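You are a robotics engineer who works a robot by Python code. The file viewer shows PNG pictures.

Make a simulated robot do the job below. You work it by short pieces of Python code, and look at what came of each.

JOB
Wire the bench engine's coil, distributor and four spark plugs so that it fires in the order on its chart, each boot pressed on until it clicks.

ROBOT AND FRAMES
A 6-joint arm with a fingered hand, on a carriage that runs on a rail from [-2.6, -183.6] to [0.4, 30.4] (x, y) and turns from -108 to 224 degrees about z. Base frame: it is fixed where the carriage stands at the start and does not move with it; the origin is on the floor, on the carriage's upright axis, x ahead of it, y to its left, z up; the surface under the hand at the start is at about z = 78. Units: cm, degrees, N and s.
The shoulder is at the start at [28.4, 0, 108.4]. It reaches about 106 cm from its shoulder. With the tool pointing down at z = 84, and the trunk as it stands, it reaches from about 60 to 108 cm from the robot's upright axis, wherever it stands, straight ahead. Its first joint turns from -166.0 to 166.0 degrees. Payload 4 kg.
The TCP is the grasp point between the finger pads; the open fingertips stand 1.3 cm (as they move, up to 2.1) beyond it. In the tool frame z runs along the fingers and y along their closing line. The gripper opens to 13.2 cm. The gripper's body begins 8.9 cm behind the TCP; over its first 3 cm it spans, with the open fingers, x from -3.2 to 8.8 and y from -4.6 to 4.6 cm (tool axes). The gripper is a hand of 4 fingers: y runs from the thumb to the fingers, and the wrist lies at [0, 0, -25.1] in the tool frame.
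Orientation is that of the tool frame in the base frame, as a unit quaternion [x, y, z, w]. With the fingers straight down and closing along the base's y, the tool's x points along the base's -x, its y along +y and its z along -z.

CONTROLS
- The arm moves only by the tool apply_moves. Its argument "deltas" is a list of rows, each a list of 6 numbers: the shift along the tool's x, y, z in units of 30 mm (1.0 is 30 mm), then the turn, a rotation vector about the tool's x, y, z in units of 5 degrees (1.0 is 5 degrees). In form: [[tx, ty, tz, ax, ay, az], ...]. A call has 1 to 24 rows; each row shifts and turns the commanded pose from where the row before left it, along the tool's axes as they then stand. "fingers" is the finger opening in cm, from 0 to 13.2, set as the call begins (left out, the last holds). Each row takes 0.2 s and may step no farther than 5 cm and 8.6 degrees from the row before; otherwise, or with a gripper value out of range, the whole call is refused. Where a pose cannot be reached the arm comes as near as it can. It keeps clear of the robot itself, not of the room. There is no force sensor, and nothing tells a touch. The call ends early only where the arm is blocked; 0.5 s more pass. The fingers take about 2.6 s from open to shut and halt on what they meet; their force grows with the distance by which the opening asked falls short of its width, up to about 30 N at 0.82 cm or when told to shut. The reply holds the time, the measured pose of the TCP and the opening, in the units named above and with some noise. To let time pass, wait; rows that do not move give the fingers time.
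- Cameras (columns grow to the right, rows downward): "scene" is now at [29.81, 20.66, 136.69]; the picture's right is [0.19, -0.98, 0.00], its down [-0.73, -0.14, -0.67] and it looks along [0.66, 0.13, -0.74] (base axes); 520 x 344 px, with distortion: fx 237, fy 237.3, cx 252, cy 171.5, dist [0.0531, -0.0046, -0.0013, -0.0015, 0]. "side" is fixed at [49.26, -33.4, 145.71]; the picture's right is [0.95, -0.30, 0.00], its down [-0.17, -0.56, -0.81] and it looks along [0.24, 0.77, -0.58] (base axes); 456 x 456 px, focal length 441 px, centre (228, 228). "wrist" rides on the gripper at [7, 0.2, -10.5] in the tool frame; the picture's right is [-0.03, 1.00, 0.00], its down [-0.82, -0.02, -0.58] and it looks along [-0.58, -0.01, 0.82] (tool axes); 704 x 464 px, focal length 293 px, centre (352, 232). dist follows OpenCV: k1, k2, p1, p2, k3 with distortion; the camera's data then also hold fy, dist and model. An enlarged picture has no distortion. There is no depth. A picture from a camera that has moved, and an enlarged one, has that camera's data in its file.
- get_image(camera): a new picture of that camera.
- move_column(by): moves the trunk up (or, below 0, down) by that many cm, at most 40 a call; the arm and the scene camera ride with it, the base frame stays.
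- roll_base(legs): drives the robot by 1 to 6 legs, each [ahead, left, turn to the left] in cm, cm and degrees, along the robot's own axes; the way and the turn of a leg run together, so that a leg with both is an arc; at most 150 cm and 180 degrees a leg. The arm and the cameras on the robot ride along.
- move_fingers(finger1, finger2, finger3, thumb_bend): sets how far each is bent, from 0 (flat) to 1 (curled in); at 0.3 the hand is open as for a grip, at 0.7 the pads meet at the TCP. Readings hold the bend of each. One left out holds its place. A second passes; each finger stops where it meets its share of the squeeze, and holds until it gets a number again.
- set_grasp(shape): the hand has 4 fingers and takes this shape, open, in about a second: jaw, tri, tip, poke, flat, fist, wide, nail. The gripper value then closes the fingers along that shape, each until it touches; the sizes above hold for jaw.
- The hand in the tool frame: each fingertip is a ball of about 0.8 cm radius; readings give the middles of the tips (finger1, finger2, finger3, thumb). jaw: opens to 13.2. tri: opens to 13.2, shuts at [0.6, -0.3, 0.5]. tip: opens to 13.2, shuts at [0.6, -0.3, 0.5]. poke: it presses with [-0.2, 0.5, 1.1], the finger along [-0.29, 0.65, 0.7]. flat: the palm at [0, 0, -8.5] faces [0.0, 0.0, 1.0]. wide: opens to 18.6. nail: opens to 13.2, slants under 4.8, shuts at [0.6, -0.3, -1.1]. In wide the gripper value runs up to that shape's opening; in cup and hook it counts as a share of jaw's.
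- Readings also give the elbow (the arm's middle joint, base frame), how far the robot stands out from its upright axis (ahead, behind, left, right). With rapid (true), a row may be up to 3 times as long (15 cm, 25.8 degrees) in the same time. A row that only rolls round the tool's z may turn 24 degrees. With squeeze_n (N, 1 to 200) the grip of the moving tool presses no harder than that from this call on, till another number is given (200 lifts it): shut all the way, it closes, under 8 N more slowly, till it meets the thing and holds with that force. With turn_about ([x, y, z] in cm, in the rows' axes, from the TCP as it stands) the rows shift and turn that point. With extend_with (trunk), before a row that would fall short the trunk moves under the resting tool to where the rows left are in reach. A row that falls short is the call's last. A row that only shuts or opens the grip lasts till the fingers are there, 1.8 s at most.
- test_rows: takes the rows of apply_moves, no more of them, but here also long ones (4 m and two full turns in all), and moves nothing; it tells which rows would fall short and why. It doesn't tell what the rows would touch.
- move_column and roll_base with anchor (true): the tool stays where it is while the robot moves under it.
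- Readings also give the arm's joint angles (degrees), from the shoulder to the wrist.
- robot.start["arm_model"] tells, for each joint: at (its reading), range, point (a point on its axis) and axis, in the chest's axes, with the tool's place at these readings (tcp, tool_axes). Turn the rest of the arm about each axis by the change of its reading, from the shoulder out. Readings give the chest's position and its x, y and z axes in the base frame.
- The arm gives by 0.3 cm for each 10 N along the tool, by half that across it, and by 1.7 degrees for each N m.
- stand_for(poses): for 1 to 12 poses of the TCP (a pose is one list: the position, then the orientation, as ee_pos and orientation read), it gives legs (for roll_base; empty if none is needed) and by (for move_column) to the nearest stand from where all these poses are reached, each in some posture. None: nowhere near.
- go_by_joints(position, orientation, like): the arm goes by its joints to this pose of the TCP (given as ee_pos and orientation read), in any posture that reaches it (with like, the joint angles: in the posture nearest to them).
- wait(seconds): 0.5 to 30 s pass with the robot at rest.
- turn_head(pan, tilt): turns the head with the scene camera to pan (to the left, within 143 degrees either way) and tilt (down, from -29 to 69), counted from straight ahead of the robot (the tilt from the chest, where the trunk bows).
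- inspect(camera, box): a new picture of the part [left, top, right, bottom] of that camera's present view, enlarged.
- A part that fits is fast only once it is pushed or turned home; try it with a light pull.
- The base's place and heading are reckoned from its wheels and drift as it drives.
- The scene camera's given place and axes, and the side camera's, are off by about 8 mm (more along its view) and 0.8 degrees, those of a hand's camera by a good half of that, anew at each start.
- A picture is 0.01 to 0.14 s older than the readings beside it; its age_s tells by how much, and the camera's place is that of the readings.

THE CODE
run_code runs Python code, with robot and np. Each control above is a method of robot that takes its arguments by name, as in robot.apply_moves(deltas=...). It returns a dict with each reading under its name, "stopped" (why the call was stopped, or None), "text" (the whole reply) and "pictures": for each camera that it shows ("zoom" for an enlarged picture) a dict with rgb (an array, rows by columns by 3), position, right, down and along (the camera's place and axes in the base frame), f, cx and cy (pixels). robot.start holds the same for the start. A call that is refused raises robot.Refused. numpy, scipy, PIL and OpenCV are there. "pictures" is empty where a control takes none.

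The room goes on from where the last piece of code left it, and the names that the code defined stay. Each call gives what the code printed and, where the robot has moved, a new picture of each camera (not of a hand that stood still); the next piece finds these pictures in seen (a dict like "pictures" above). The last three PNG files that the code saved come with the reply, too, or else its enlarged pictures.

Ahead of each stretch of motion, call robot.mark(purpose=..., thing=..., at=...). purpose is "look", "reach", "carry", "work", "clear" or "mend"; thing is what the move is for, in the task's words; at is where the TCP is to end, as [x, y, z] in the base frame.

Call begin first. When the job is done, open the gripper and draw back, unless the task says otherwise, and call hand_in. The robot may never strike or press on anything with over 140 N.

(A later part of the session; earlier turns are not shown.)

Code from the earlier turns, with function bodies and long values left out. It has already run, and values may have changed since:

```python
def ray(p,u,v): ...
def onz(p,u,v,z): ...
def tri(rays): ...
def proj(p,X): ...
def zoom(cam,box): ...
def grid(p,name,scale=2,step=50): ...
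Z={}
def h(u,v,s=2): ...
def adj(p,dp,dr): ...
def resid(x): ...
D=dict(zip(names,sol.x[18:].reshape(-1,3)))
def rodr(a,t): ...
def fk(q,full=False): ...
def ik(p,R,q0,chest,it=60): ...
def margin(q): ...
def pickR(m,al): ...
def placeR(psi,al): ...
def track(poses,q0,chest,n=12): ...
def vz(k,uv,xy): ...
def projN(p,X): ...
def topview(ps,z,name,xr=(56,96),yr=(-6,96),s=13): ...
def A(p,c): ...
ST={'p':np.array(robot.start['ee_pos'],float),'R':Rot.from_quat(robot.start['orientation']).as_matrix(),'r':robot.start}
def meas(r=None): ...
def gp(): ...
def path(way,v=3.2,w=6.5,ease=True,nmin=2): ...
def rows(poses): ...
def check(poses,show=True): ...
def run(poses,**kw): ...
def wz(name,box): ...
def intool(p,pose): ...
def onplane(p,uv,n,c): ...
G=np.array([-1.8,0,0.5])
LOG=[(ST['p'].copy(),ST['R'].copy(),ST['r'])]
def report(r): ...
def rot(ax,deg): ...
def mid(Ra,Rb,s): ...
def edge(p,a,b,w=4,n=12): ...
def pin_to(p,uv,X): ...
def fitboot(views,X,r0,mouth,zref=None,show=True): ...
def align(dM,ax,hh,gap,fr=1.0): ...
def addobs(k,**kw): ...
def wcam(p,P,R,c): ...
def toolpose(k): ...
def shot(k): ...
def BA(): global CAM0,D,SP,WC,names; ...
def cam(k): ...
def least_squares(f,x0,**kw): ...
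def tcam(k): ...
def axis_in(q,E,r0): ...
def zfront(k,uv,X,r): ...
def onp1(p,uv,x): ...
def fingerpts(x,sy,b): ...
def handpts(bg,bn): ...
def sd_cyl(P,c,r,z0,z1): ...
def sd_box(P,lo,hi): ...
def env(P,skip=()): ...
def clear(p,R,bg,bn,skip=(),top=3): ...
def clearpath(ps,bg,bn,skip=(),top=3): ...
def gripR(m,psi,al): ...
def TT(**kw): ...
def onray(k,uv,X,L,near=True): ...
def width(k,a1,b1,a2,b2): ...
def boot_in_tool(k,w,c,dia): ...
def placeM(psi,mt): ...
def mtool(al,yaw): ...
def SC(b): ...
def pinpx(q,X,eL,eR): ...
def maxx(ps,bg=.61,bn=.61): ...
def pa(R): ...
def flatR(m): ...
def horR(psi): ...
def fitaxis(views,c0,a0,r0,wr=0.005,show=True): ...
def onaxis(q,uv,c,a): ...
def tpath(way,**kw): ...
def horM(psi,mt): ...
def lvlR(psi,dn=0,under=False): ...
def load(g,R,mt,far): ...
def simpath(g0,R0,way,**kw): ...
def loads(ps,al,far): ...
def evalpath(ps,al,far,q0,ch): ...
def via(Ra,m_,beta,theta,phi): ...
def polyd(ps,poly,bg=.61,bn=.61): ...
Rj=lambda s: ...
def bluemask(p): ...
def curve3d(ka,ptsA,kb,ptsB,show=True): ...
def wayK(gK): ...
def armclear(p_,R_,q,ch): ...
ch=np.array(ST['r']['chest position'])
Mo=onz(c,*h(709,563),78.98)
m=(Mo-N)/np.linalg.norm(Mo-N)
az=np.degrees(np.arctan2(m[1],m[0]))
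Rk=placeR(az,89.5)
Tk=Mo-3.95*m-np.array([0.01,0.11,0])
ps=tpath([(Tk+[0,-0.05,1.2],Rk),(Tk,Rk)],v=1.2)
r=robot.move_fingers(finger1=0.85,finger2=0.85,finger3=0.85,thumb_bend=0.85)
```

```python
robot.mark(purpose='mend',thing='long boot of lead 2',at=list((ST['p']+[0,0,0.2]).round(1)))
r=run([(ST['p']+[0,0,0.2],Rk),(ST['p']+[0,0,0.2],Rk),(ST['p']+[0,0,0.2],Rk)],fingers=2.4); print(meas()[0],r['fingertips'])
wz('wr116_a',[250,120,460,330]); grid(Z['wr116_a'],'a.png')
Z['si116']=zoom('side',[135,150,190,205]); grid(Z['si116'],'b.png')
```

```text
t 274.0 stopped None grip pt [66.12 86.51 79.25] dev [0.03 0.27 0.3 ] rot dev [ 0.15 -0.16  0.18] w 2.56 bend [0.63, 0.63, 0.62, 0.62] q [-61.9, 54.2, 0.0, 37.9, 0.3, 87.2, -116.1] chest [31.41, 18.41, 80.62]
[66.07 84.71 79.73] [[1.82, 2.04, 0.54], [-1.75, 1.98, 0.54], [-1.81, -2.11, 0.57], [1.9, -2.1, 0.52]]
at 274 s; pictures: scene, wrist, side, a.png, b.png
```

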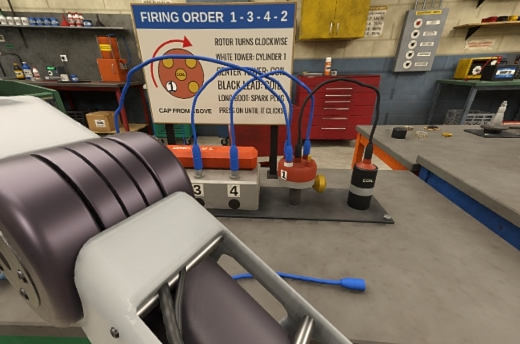

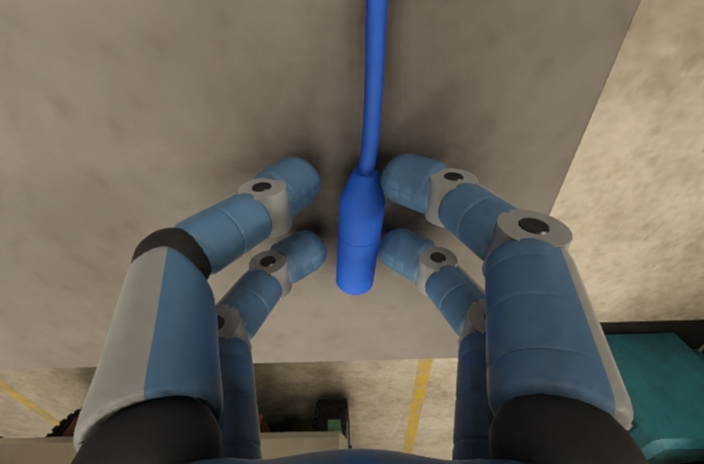

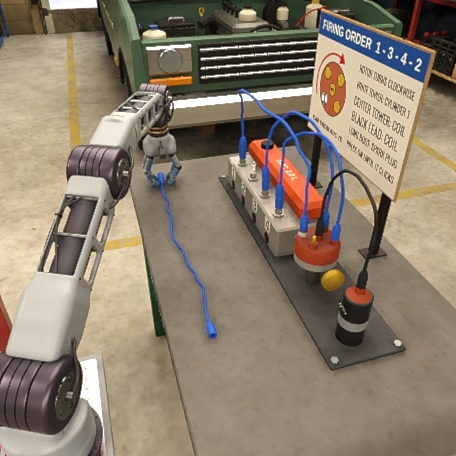

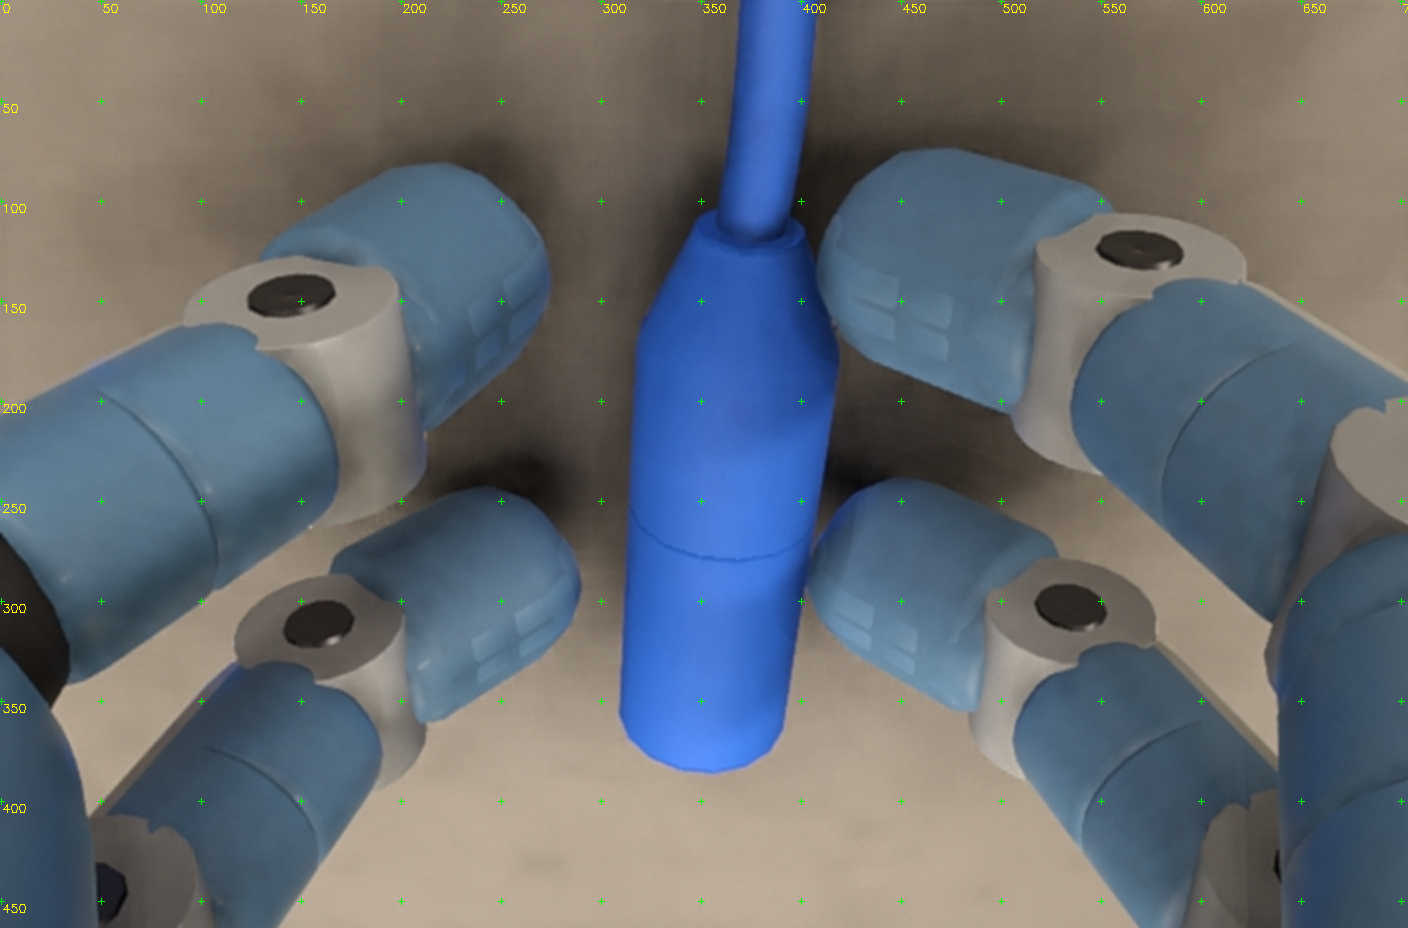

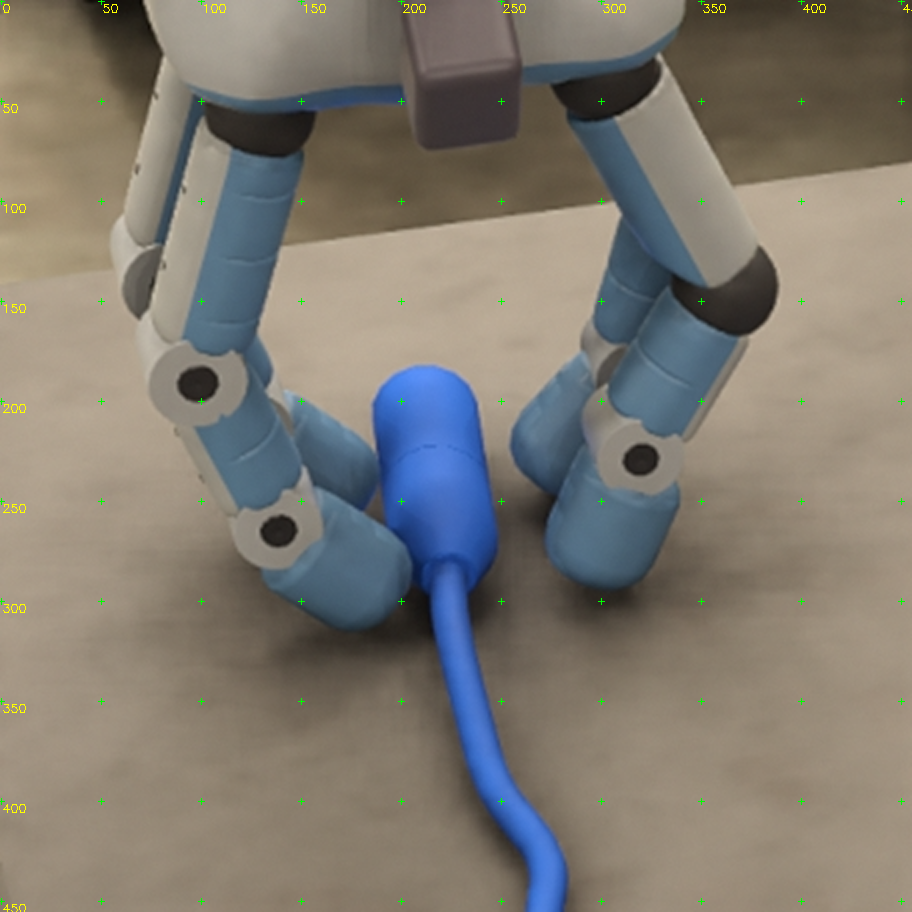

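```python
robot.mark(purpose='reach',thing='long boot of lead 2',at=list((ST['p']+[-0.1,0.12,-0.1]).round(1)))
r=run([(ST['p']+[-0.1,0.12,-0.1],Rk)])
r=robot.apply_moves(deltas=[[0]*6],fingers=0); report(r); print(meas()[0],r['fingertips'])
wz('wr117_a',[250,120,460,330]); grid(Z['wr117_a'],'a.png')
Z['si117']=zoom('side',[135,150,190,205]); grid(Z['si117'],'b.png')
```

```text
t 274.5 stopped None grip pt [66.12 86.58 79.26] dev [0.13 0.22 0.41] rot dev [ 0.15 -0.16  0.18] w 2.37 bend [0.63, 0.63, 0.63, 0.63] q [-61.9, 54.5, 0.0, 37.4, 0.3, 87.4, -116.0] chest [31.41, 18.41, 80.62]
t 276.0 stopped None grip pt [66.1  86.58 79.24] dev [0.11 0.22 0.39] rot dev [ 0.15 -0.16  0.09] w 0.99 bend [0.67, 0.66, 0.67, 0.69] q [-61.9, 54.4, 0.0, 37.7, 0.3, 87.2, -116.0] chest [31.41, 18.41, 80.62]
[66.05 84.78 79.72] [[1.78, 1.35, 0.44], [-1.77, 1.43, 0.56], [-1.84, -1.38, 0.44], [1.86, -0.96, 0.49]]
at 276 s; pictures: scene, wrist, side, a.png, b.png
```

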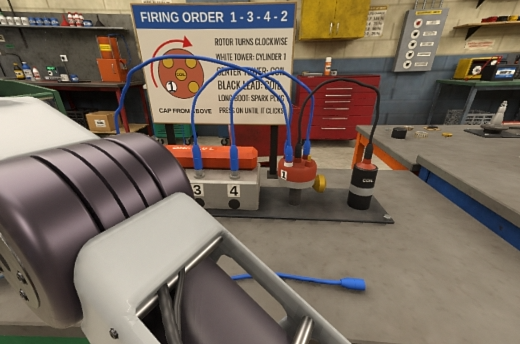

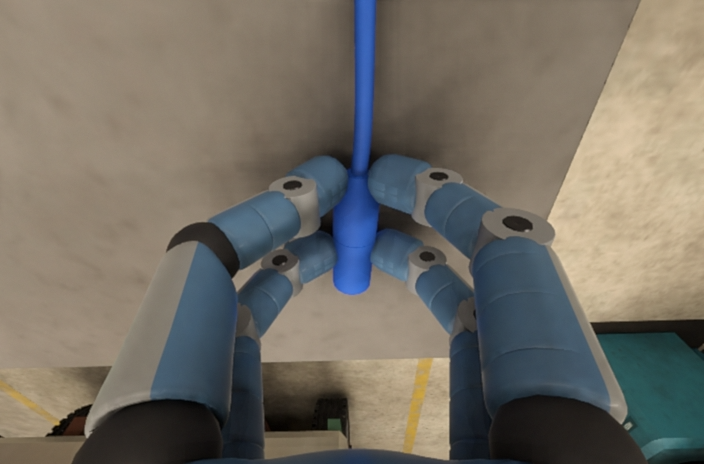

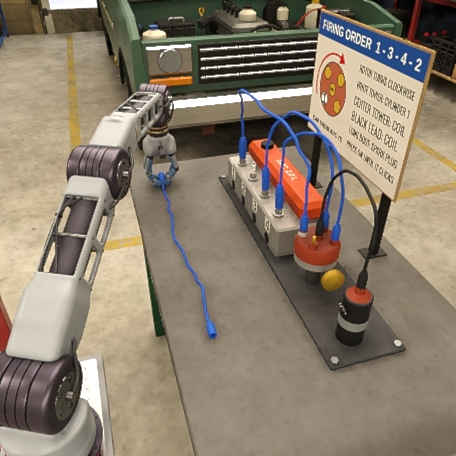

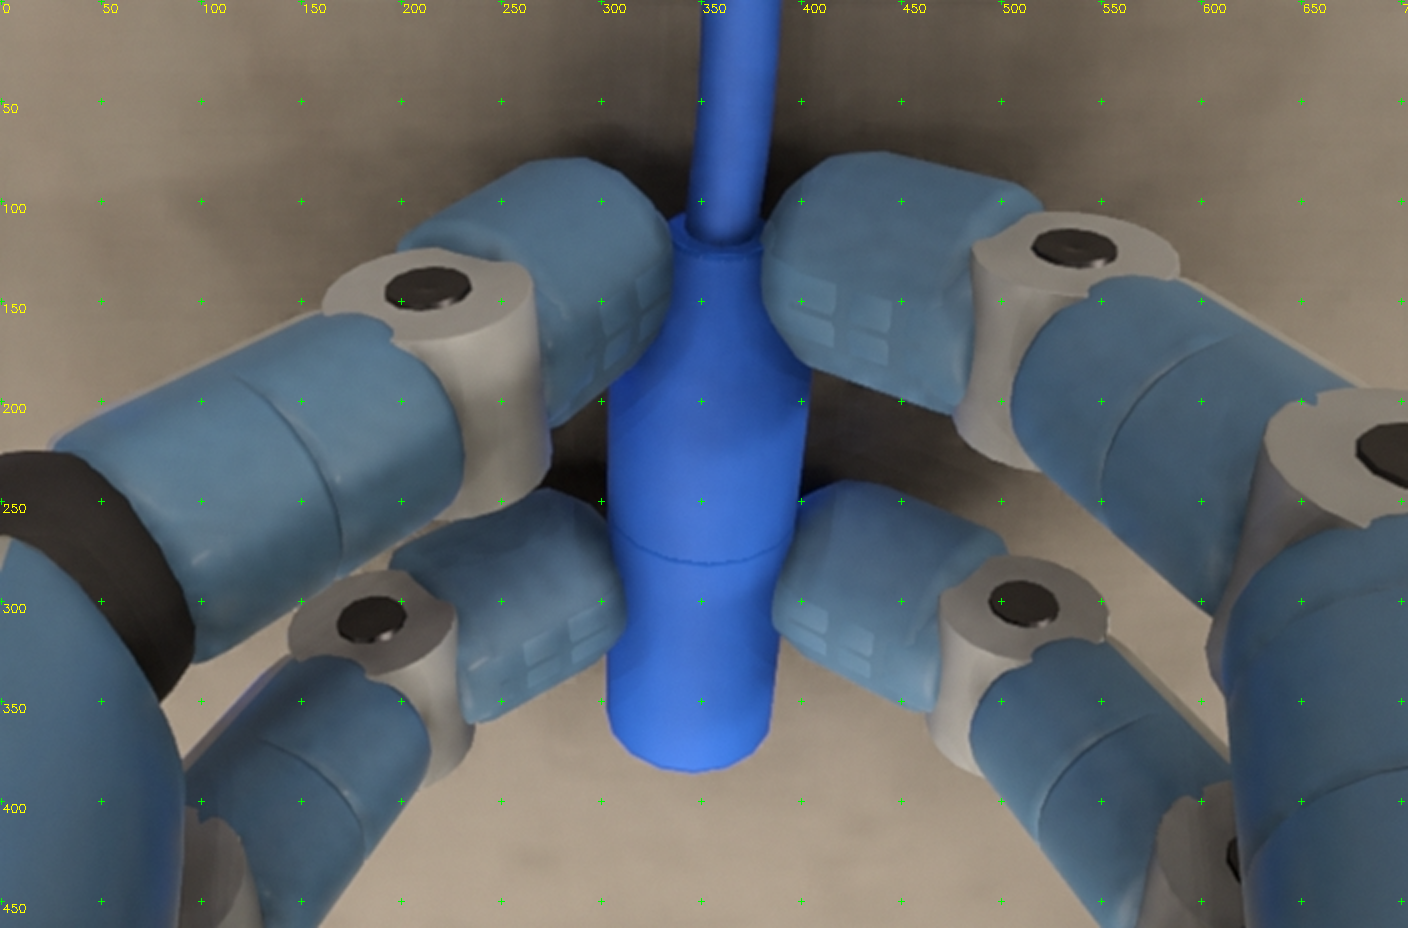

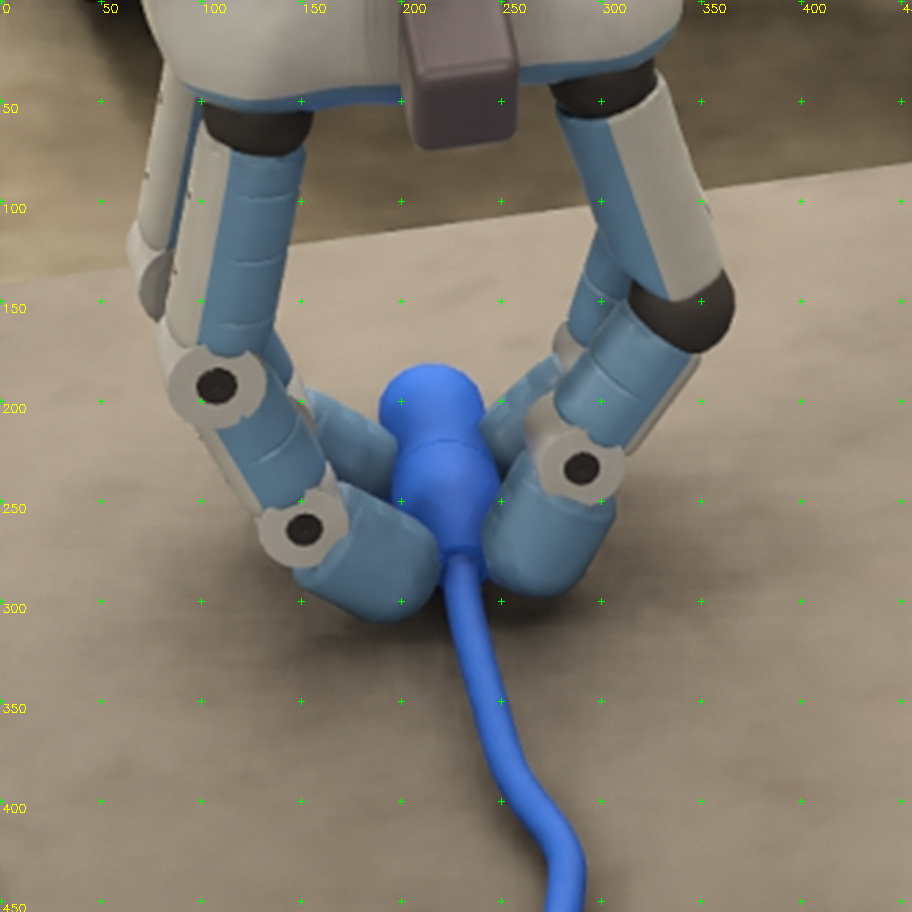

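```python
c=cam('wr117_a'); p,R=meas()
Nt=R.T@(onz(c,*h(724,235),79.1)-p); Mt=R.T@(onz(c,*h(690,722),79.1)-p); print(Nt,Mt,np.linalg.norm(Nt-Mt))
mt=(Mt-Nt); Rp=horM(0,mt); print(pa(Rp))
Tp=D['P2']+[0,0,1.7]-Rp@Mt-np.array([0.1,0.2,0]); print(Tp)
R0=ST['R']; p0=ST['p']
way=[(p0+[0.2,-0.8,3.5],mid(R0,Rp,.06)),([70.5,78.5,91.5],mid(R0,Rp,.42)),([79.5,67.0,97.6],mid(R0,Rp,.85)),(Tp,Rp)]
for w_ in np.arange(5.5,8,0.1):
    ps=tpath(way,v=3.0,w=w_)
    if len(ps)<=24: break
o=check(ps); print(w_,clearpath(ps[1:],.66,.67,skip=('P2',),top=4)); print([armclear(p_,R_,o[i,:6],ch)[0][0] for i,(p_,R_) in enumerate(ps)])
print(o[:,:6].round(0)[::3])
archC=np.array([[87.6,73.07,96],[87.6,73.3,102],[87.5,71,108],[87,68,112],[87,60,115],[87,50,115],[87,42,112],[87,36,106],[87.1,33.1,96]])
print(min(polyd(ps,archC,.66,.67)))
print(np.array([p_+R_@Mt for p_,R_ in ps]).round(1)[::2])
```

```text
[2.19 0.34 0.59] [-4.08 -0.12  0.67] 6.279733874160126
(0, 1, 4)
[86.79 64.09 97.95]
n 24 end q [ -56.   26.  100. -111.   63. -143.] err 0.44 max dq 23.5 margin 0.0 min|J5| 63.0
5.699999999999999 [((2.82, 0), ('grip', 'table')), ((3.04, 0), ('free', 'table')), ((3.94, 22), ('grip', 'P3')), ((4.14, 22), ('grip', 'cover'))]
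[18.0, 19.0, 18.5, 17.4, 15.9, 15.2, 20.6, 17.6, 19.9, 21.3, 22.6, 23.7, 23.7, 23.0, 22.2, 21.3, 20.4, 19.3, 18.1, 16.8, 15.5, 14.1, 13.2, 12.7]
[[ -63.   54.   36.   -1.   89. -117.]
 [ -66.   61.   16.  -13.  106. -126.]
 [ -68.   55.   27.  -26.  104. -136.]
 [ -70.   53.   32.  -40.  102. -146.]
 [ -71.   43.   52.  -52.   92. -149.]
 [ -70.   35.   71.  -65.   83. -150.]
 [ -67.   28.   87.  -82.   74. -149.]
 [ -60.   26.   98. -102.   66. -145.]]
(4.8, 'free')
[[66.1 88.4 79.6]
 [66.2 87.3 82.9]
 [66.7 85.9 85.1]
 [67.6 84.4 86.7]
 [68.8 82.6 87.9]
 [70.1 80.5 89.2]
 [71.6 77.8 90.5]
 [73.4 74.7 91.7]
 [75.6 71.5 92.7]
 [78.3 68.5 93.4]
 [82.  66.1 93.7]
 [86.4 64.3 93.9]]
at 276 s; pictures: none, as the robot has not moved
```

```python
way=[(p0+[0.1,-1.6,2.6],mid(R0,Rp,.03)),([67.2,77.0,86.5],mid(R0,Rp,.2)),([70.5,71.0,92.0],mid(R0,Rp,.5)),([79.0,65.3,97.4],mid(R0,Rp,.86)),(Tp,Rp)]
for w_ in np.arange(5.5,8,0.1):
    ps=tpath(way,v=3.0,w=w_)
    if len(ps)<=24: break
o=check(ps); print(w_,clearpath(ps[1:],.66,.67,skip=('P2',),top=4)); print(o[:,:6].round(0)[::2]); print(min(polyd(ps,archC,.66,.67)))
print(np.array([p_+R_@Mt for p_,R_ in ps]).round(1)[::3])
print(robot.test_rows(deltas=rows(ps))['text'][:400])
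```

```text
n 24 end q [ -56.   26.  100. -111.   63. -143.] err 0.0 max dq 7.5 margin 23.0 min|J5| 63.0
5.699999999999999 [((2.61, 0), ('grip', 'table')), ((2.76, 0), ('free', 'table')), ((3.94, 22), ('grip', 'P3')), ((4.14, 22), ('grip', 'cover'))]
[[ -62.   53.   39.   -1.   88. -117.]
 [ -63.   50.   41.   -7.   91. -121.]
 [ -65.   46.   47.  -16.   92. -126.]
 [ -66.   43.   51.  -25.   92. -131.]
 [ -68.   40.   57.  -33.   91. -136.]
 [ -69.   37.   63.  -42.   89. -140.]
 [ -70.   34.   70.  -51.   86. -142.]
 [ -70.   31.   77.  -61.   83. -145.]
 [ -69.   28.   85.  -71.   79. -146.]
 [ -67.   26.   92.  -82.   74. -147.]
 [ -63.   25.   98.  -95.   69. -146.]
 [ -58.   25.  100. -108.   64. -144.]]
(4.8, 'free')
[[66.2 88.1 79.7]
 [66.3 83.4 83.5]
 [67.1 79.  85.8]
 [68.3 75.7 87.6]
 [70.2 72.6 89.3]
 [73.1 69.4 91.3]
 [77.3 66.6 93. ]
 [84.1 64.5 93.7]]
would fall short: row 14, 15, 16, 17, 18, 19, 20, 21 (row 14: the arm would meet the robot's body; short by 1.6 cm and 6.0 degrees; another posture of the arm reaches the last pose; with extend_with the robot looks for a place from which the rows are in reach)
fingertips at the last pose, as now bent (base frame): [[87.2, 63.1, 100.1], [87.3, 62.7, 96.5], [87.2, 65.5, 96.3], [87.2, 65.3, 100.0]]
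at 276 s; pictures: scene, wrist, side
```

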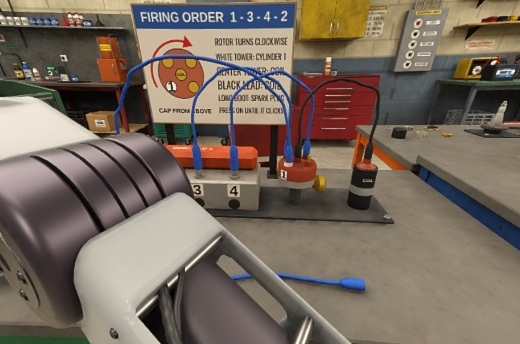

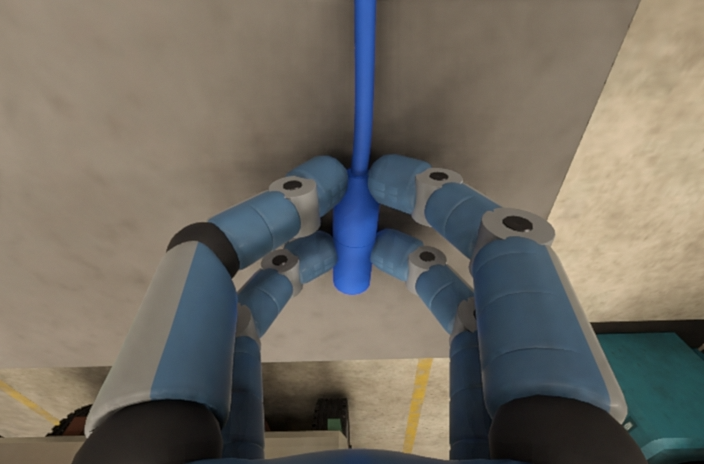

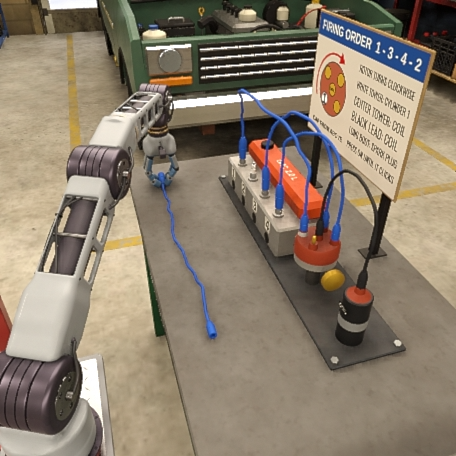

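```python
W0=p0+R0@[0,0,-25.1]; W1=Tp+Rp@[0,0,-25.1]; print(W0,W1)
def mk(Ws):
    way=[(p0+[0.1,-1.6,2.6],mid(R0,Rp,.025))]
    for s,W in Ws:
        R_=mid(R0,Rp,s); way.append((np.array(W)+R_@[0,0,25.1],R_))
    way.append((Tp,Rp)); return way
way=mk([(.2,[63.8,78.5,110.5]),(.5,[60.5,72.0,109.5]),(.85,[59.0,65.5,102.5])]); print([w_[0].round(1) for w_ in way])
for w_ in np.arange(5.5,8,0.1):
    ps=tpath(way,v=3.0,w=w_)
    if len(ps)<=24: break
o=check(ps); print(w_,clearpath(ps[1:],.66,.67,skip=('P2',),top=4)); print(o[:,:6].round(0)[::2]); print(min(polyd(ps,archC,.66,.67)))
print(np.array([p_+R_@Mt for p_,R_ in ps]).round(1)[::3])
print(robot.test_rows(deltas=rows(ps))['text'][:400])
low=[(Tp+[0,0,-dz],Rp) for dz in (3,6.5)]; print(robot.test_rows(deltas=rows([ps[-1]]+low))['text'][:300])
```

```text
[ 65.93  84.34 104.43] [61.69 64.1  98.24]
[array([66. , 83. , 81.9]), array([70.2, 73.2, 86.8]), array([77. , 63.2, 92.7]), array([83.2, 61.2, 97.5]), array([86.8, 64.1, 97.9])]
n 24 end q [ -56.   26.  100. -111.   63. -143.] err 0.0 max dq 6.4 margin 25.0 min|J5| 63.0
5.799999999999999 [((2.62, 0), ('grip', 'table')), ((2.74, 0), ('free', 'table')), ((3.65, 20), ('grip', 'P3')), ((4.14, 22), ('grip', 'cover'))]
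[[ -62.   53.   39.   -1.   88. -116.]
 [ -63.   49.   43.   -6.   90. -121.]
 [ -62.   42.   52.  -15.   89. -128.]
 [ -62.   38.   59.  -24.   87. -133.]
 [ -61.   33.   67.  -33.   84. -138.]
 [ -61.   30.   74.  -43.   81. -142.]
 [ -62.   28.   79.  -53.   78. -145.]
 [ -62.   26.   85.  -63.   75. -146.]
 [ -61.   24.   90.  -73.   71. -147.]
 [ -60.   23.   96.  -85.   68. -146.]
 [ -59.   23.  100.  -97.   65. -145.]
 [ -57.   25.  100. -108.   63. -144.]]
(4.8, 'free')
[[66.2 88.1 79.7]
 [67.6 81.8 83.6]
 [70.8 74.5 86. ]
 [73.8 68.6 88.2]
 [76.8 65.2 90. ]
 [79.4 63.2 91.8]
 [82.2 61.9 93.2]
 [85.9 62.8 93.8]]
every row is in reach
fingertips at the last pose, as now bent (base frame): [[87.2, 63.0, 100.1], [87.3, 62.7, 96.5], [87.2, 65.4, 96.3], [87.2, 65.2, 100.0]]
every row is in reach
fingertips at the last pose, as now bent (base frame): [[87.2, 63.0, 93.5], [87.3, 62.7, 90.0], [87.2, 65.5, 89.8], [87.2, 65.2, 93.5]]
at 276 s; pictures: scene, wrist, side
```

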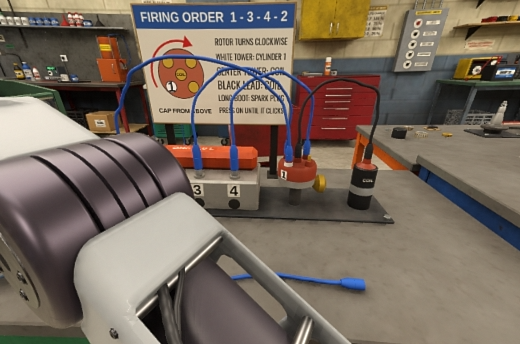

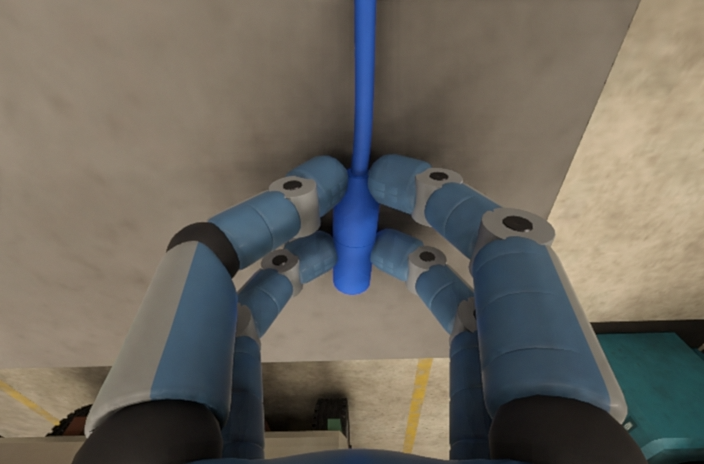

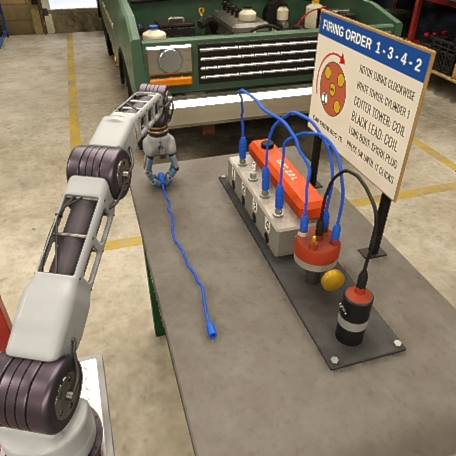

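```python
way=mk([(.2,[64.6,80.3,111.0]),(.5,[61.0,74.0,111.0]),(.85,[59.3,67.5,103.0])]); print([w_[0].round(1) for w_ in way])
for w_ in np.arange(5.5,8,0.1):
    ps=tpath(way,v=3.0,w=w_)
    if len(ps)<=24: break
o=check(ps); cp=clearpath(ps[1:],.66,.67,skip=('P2',),top=4); print(cp,min(polyd(ps,archC,.66,.67)))
t_=robot.test_rows(deltas=rows(ps))['text']; print(t_[:200])
if t_.startswith('every row') and cp[0][0][0]>2:
    robot.mark(purpose='carry',thing='long boot of lead 2 to spark plug 2',at=list(Tp.round(1)))
    r=run(ps); print(meas()[0],r['fingertips'])
    wz('wr118_a',[250,140,460,400]); grid(Z['wr118_a'],'a.png')
    Z['si118']=zoom('side',[222,125,287,190]); grid(Z['si118'],'b.png')
```

```text
[array([66. , 83. , 81.9]), array([71. , 75. , 87.3]), array([77.5, 65.2, 94.2]), array([83.5, 63.2, 98. ]), array([86.8, 64.1, 97.9])]
n 24 end q [ -56.   26.  100. -111.   63. -143.] err 0.0 max dq 6.8 margin 22.0 min|J5| 63.0
[((2.62, 0), ('grip', 'table')), ((2.73, 0), ('free', 'table')), ((3.94, 22), ('grip', 'P3')), ((4.14, 22), ('grip', 'cover'))] (4.8, 'free')
every row is in reach
fingertips at the last pose, as now bent (base frame): [[87.2, 63.0, 100.0], [87.3, 62.7, 96.5], [87.2, 65.5, 96.3], [87.2, 65.2, 100.0]]
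t 281.4 stopped None grip pt [87.23 63.95 96.42] dev [-0.05 -0.02  0.27] rot dev [ 0.2  -0.25  0.25] w 1.03 bend [0.68, 0.67, 0.67, 0.69] q [-56.0, 25.6, 0.0, 100.4, -111.2, 63.0, -142.9] chest [31.41, 18.41, 80.62]
[86.74 64.07 98.22] [[1.78, 1.35, 0.44], [-1.77, 1.43, 0.56], [-1.84, -1.38, 0.44], [1.89, -0.74, 0.33]]
at 282 s; pictures: scene, wrist, side, a.png, b.png
```

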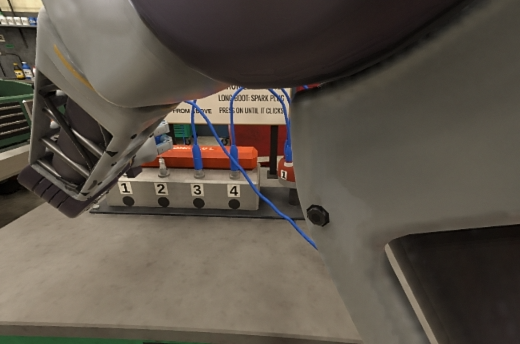

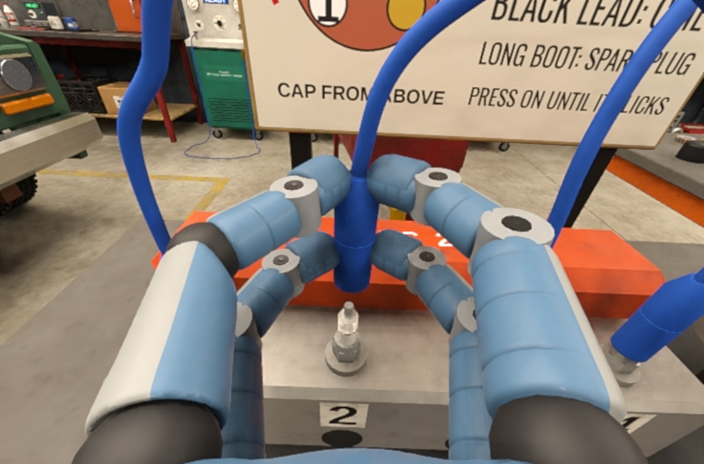

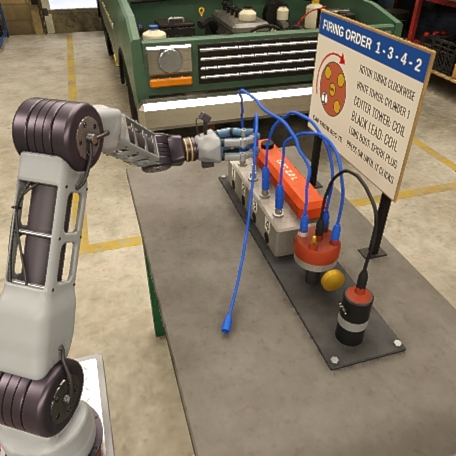

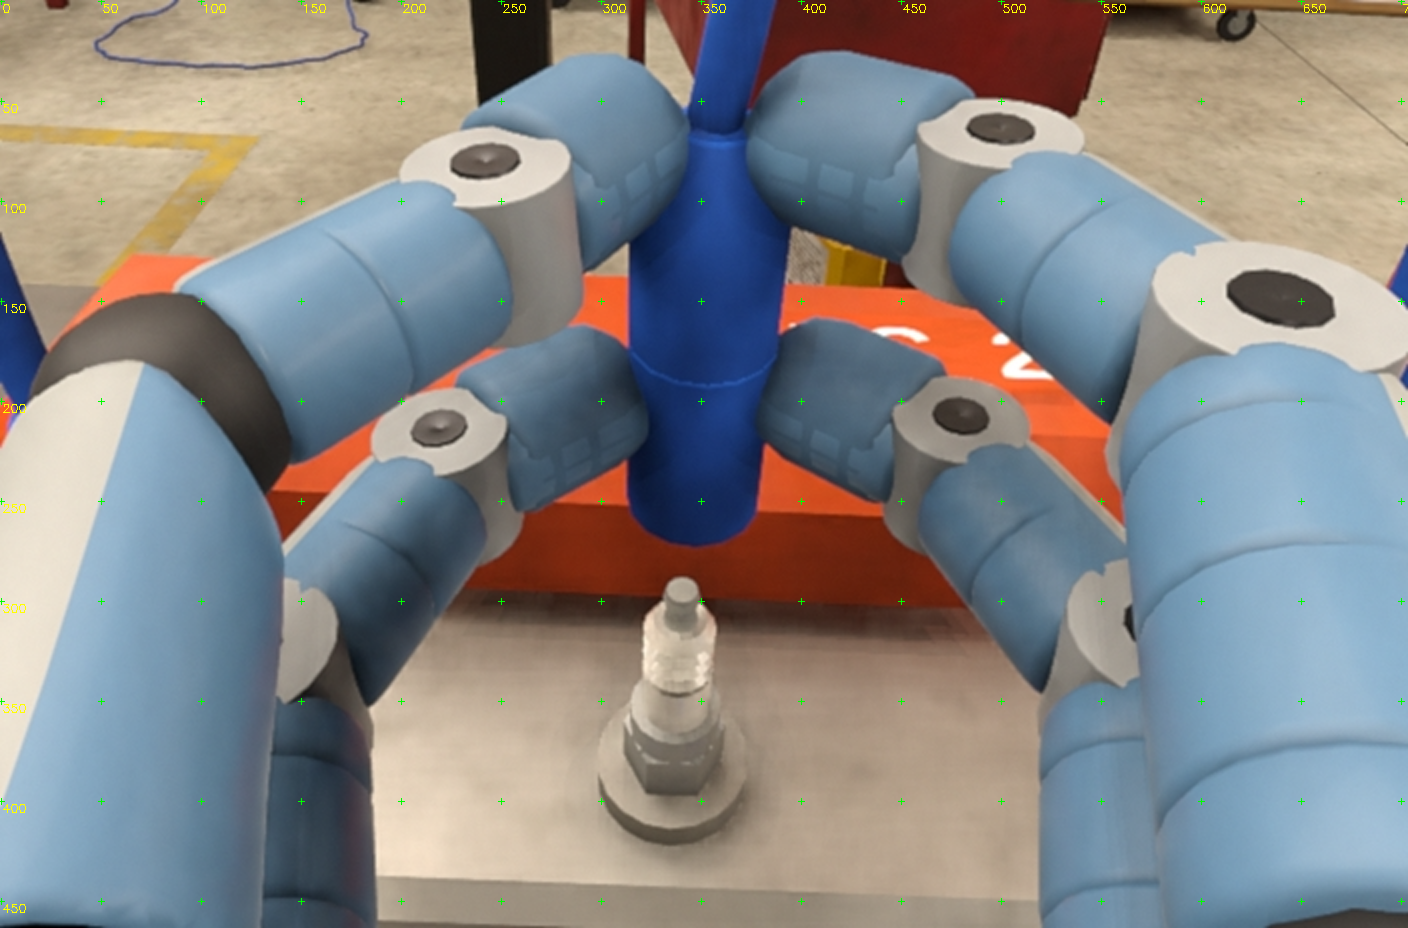

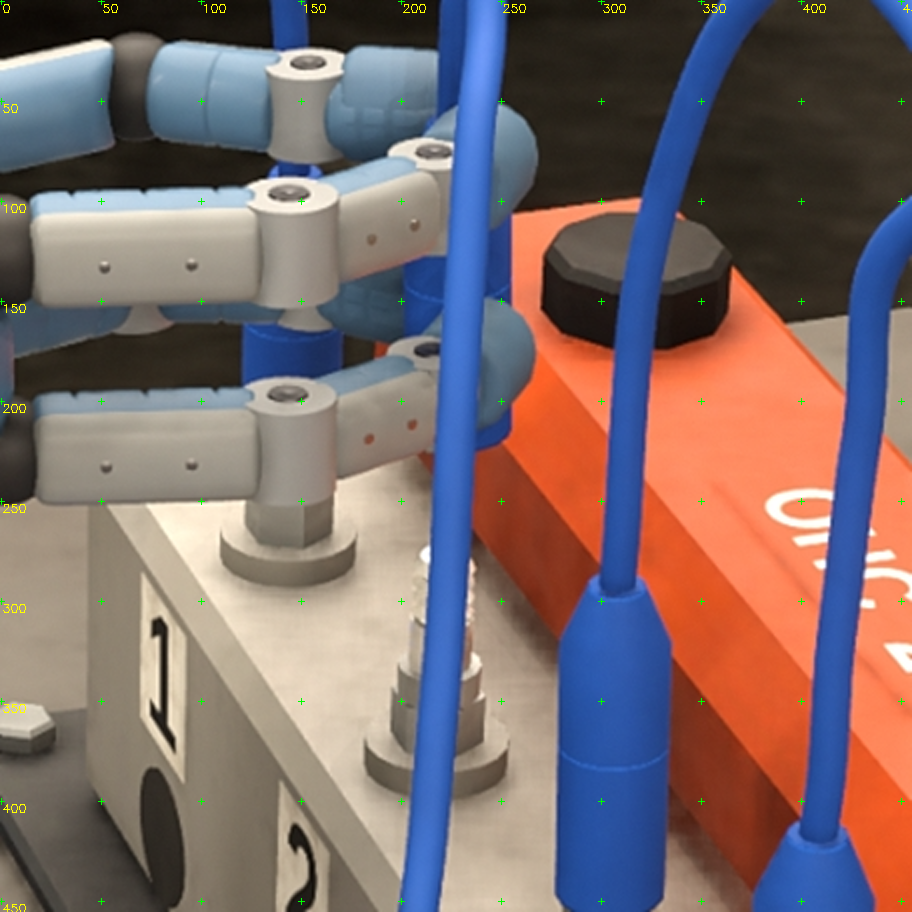

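```python
X=D['P2']; cs=cam('si118')
uv,_=projN(cs,np.array([X,[X[0],X[1],89.19],[X[0],X[1],87.6]])); uv=(uv+.5)*2-.5; print(uv)
pin=(uv[0][0]+(437-uv[2][0]),uv[0][1]); print(pin)
V=[(cam('wr118_a'),(681,592),[((630,250),(630,335),-1),((628,465),(628,500),-1),((789,240),(780,330),1),((763,455),(759,500),1)]),
   (cs,pin,[((404,268),(404,330),-1),((512,222),(512,290),1)])]
dM,ax=fitboot(V,X,0.985,(0,(693,503)))
fitboot(V[:1],X,0.985,(0,(693,503)))
```

```text
[[444.87 521.42]
 [439.2  661.78]
 [436.24 735.08]]
(np.float64(445.63207121212184), np.float64(521.4217893051616))
cam shift [ 0.01 -0.03  0.01]
cam shift [-0.01  0.   -0.  ]
rms 0.007 r 0.977 mouth - pin [ 0.14 -0.08  1.86] tilt (top toward x,y) deg [-2.5 -0. ]
cam shift [ 0.01 -0.03  0.01]
rms 0.004 r 0.985 mouth - pin [ 0.31 -0.09  1.69] tilt (top toward x,y) deg [-3.4 -0. ]
at 282 s; pictures: none, as the robot has not moved
```

```python
g,R_=align(dM+[0.03,0,0],ax,2.3,0.45)
ps=path([(g,R_)],v=0.8,w=3); robot.mark(purpose='carry',thing='long boot of lead 2 to spark plug 2',at=list(ps[-1][0].round(1)))
r=run(ps); print(meas()[0])
wz('wr119_a',[260,150,450,370]); grid(Z['wr119_a'],'a.png')
Z['si119']=zoom('side',[222,125,287,190]); grid(Z['si119'],'b.png')
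```

```text
t 282.8 stopped None grip pt [87.23 64.19 95.  ] dev [0.02 0.13 0.26] rot dev [ 0.49 -0.33  0.39] w 1.03 bend [0.68, 0.67, 0.67, 0.69] q [-56.0, 26.0, 0.0, 100.2, -109.1, 61.4, -143.5] chest [31.41, 18.41, 80.62]
[86.82 64.3  96.82]
at 283 s; pictures: scene, wrist, side, a.png, b.png
```

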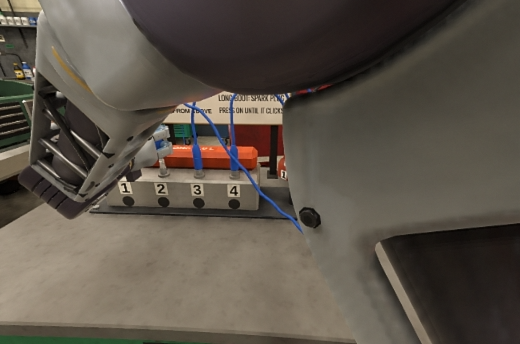

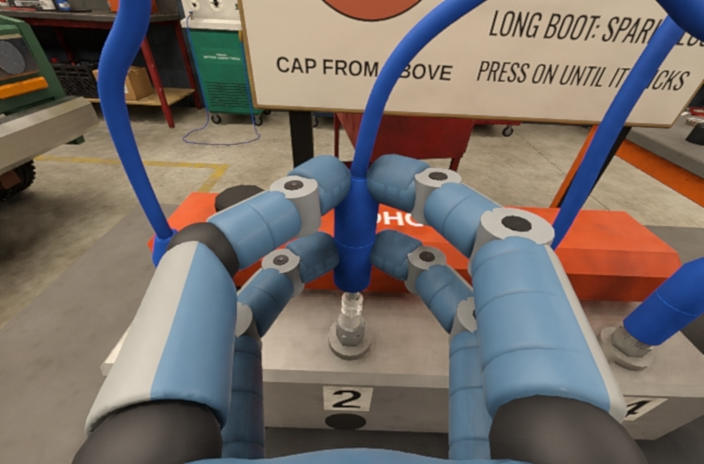

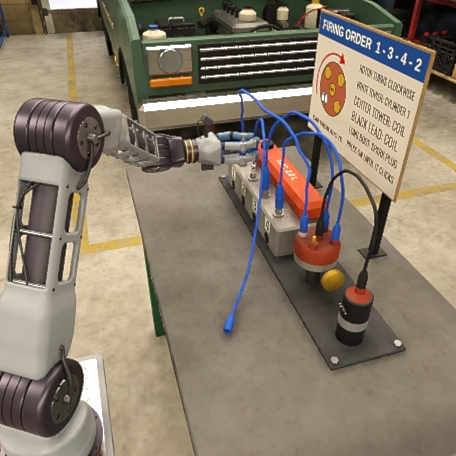

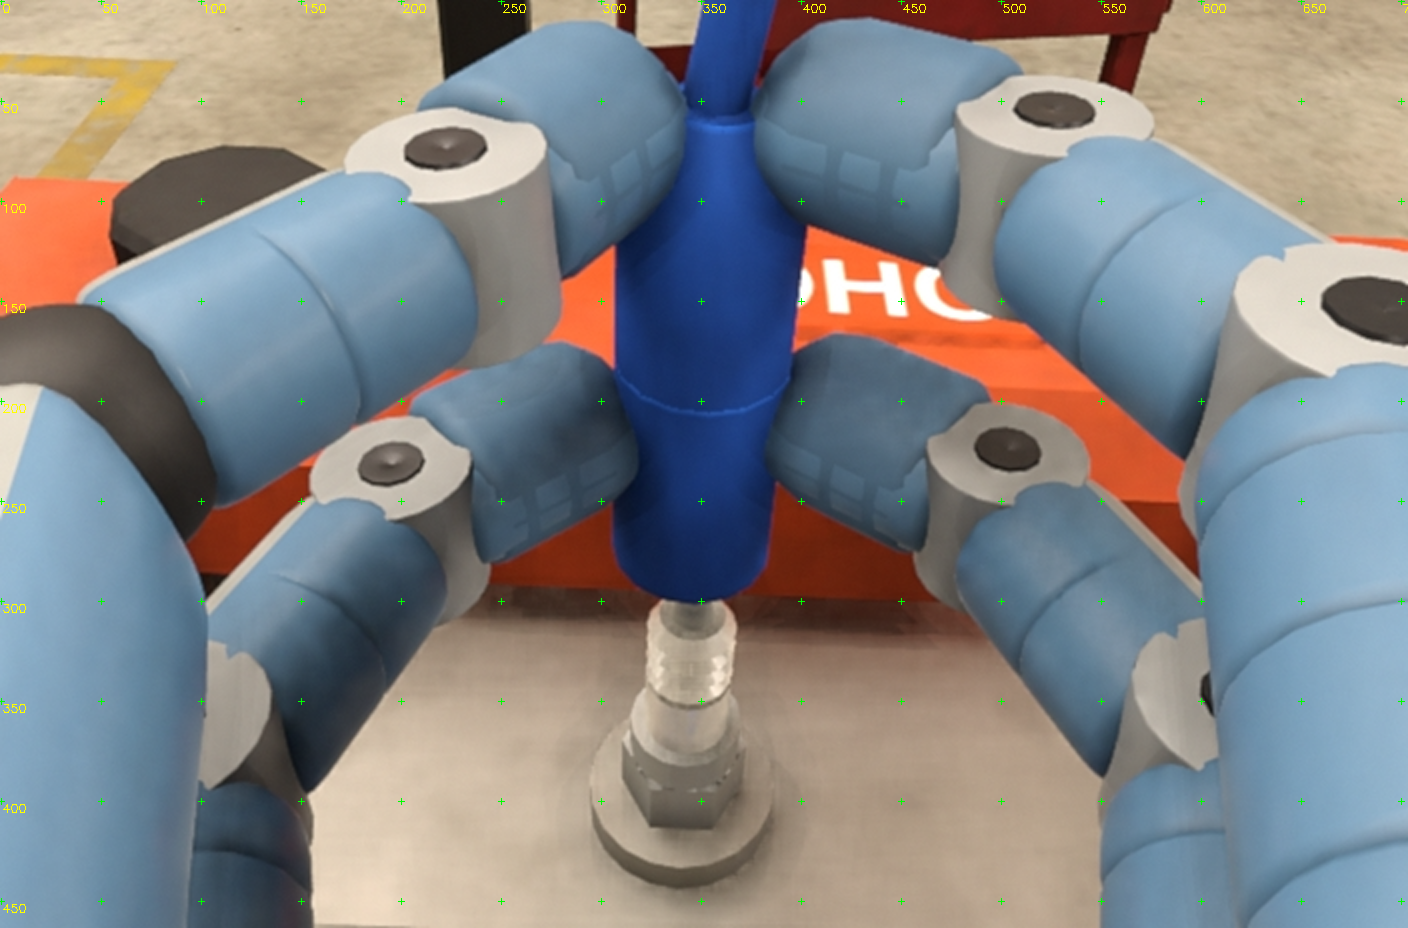

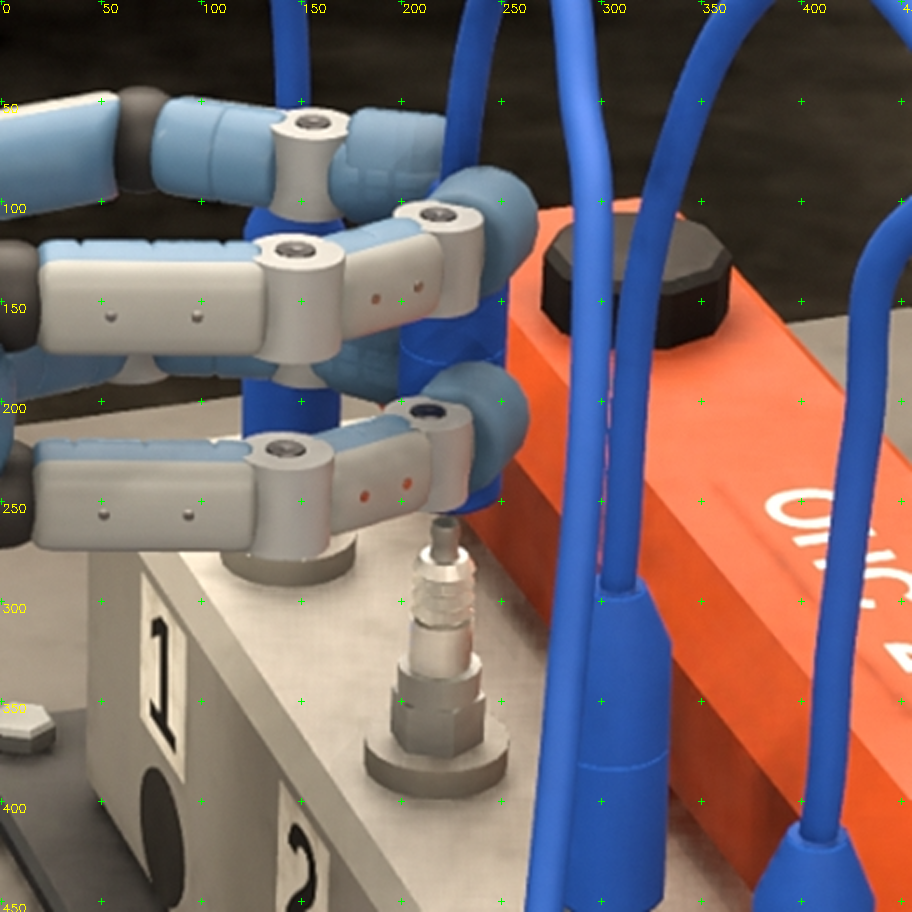

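```python
cw=cam('wr119_a'); pp=pinpx(cw,X,((648,630),(647,680)),((736,630),(733,680))); print(pp)
V=[(cw,pp,[((615,250),(615,355),-1),((613,510),(613,548),-1),((806,240),(795,345),1),((773,495),(769,548),1)]),
   (cam('si119'),(445,521),[((400,332),(398,392),-1),((508,295),(506,358),1),((501,478),(500,494),1)])]
dM,ax=fitboot(V,X,0.985,(0,(691,552)))
```

```text
(np.float64(695.267065716875), np.float64(580.6522785591209))
cam shift [-0.01 -0.12 -0.  ]
cam shift [ 0.   -0.01 -0.01]
rms 0.008 r 0.982 mouth - pin [0.07 0.1  0.46] tilt (top toward x,y) deg [-0.5 -0.2]
at 283 s; pictures: none, as the robot has not moved
```

```python
g0=gp(); c_=np.array([-0.05,-0.07,0]); R_=ST['R']
ps=[(g0+c_+[0,0,dz]-R_@G,R_) for dz in (-0.2,-0.55,-1.0,-1.5,-2.0,-2.4)]
robot.mark(purpose='work',thing='long boot of lead 2 onto spark plug 2',at=list(ps[-1][0].round(1)))
r=run(ps); print(meas()[0],r['fingertips'])
wz('wr120_a',[260,150,450,370]); grid(Z['wr120_a'],'a.png',scale=1)
Z['si120']=zoom('side',[222,125,287,190]); grid(Z['si120'],'b.png')
```

```text
t 285.1 stopped None grip pt [87.25 63.93 92.74] dev [ 0.09 -0.06  0.4 ] rot dev [ 0.65 -0.42  0.23] w 1.03 bend [0.68, 0.67, 0.67, 0.69] q [-55.9, 27.5, 0.0, 101.8, -110.8, 62.4, -140.1] chest [31.4, 18.41, 80.63]
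[86.84 64.04 94.56] [[1.78, 1.35, 0.44], [-1.77, 1.43, 0.56], [-1.84, -1.38, 0.44], [2.03, -0.78, 0.44]]
at 285 s; pictures: scene, wrist, side, a.png, b.png
```

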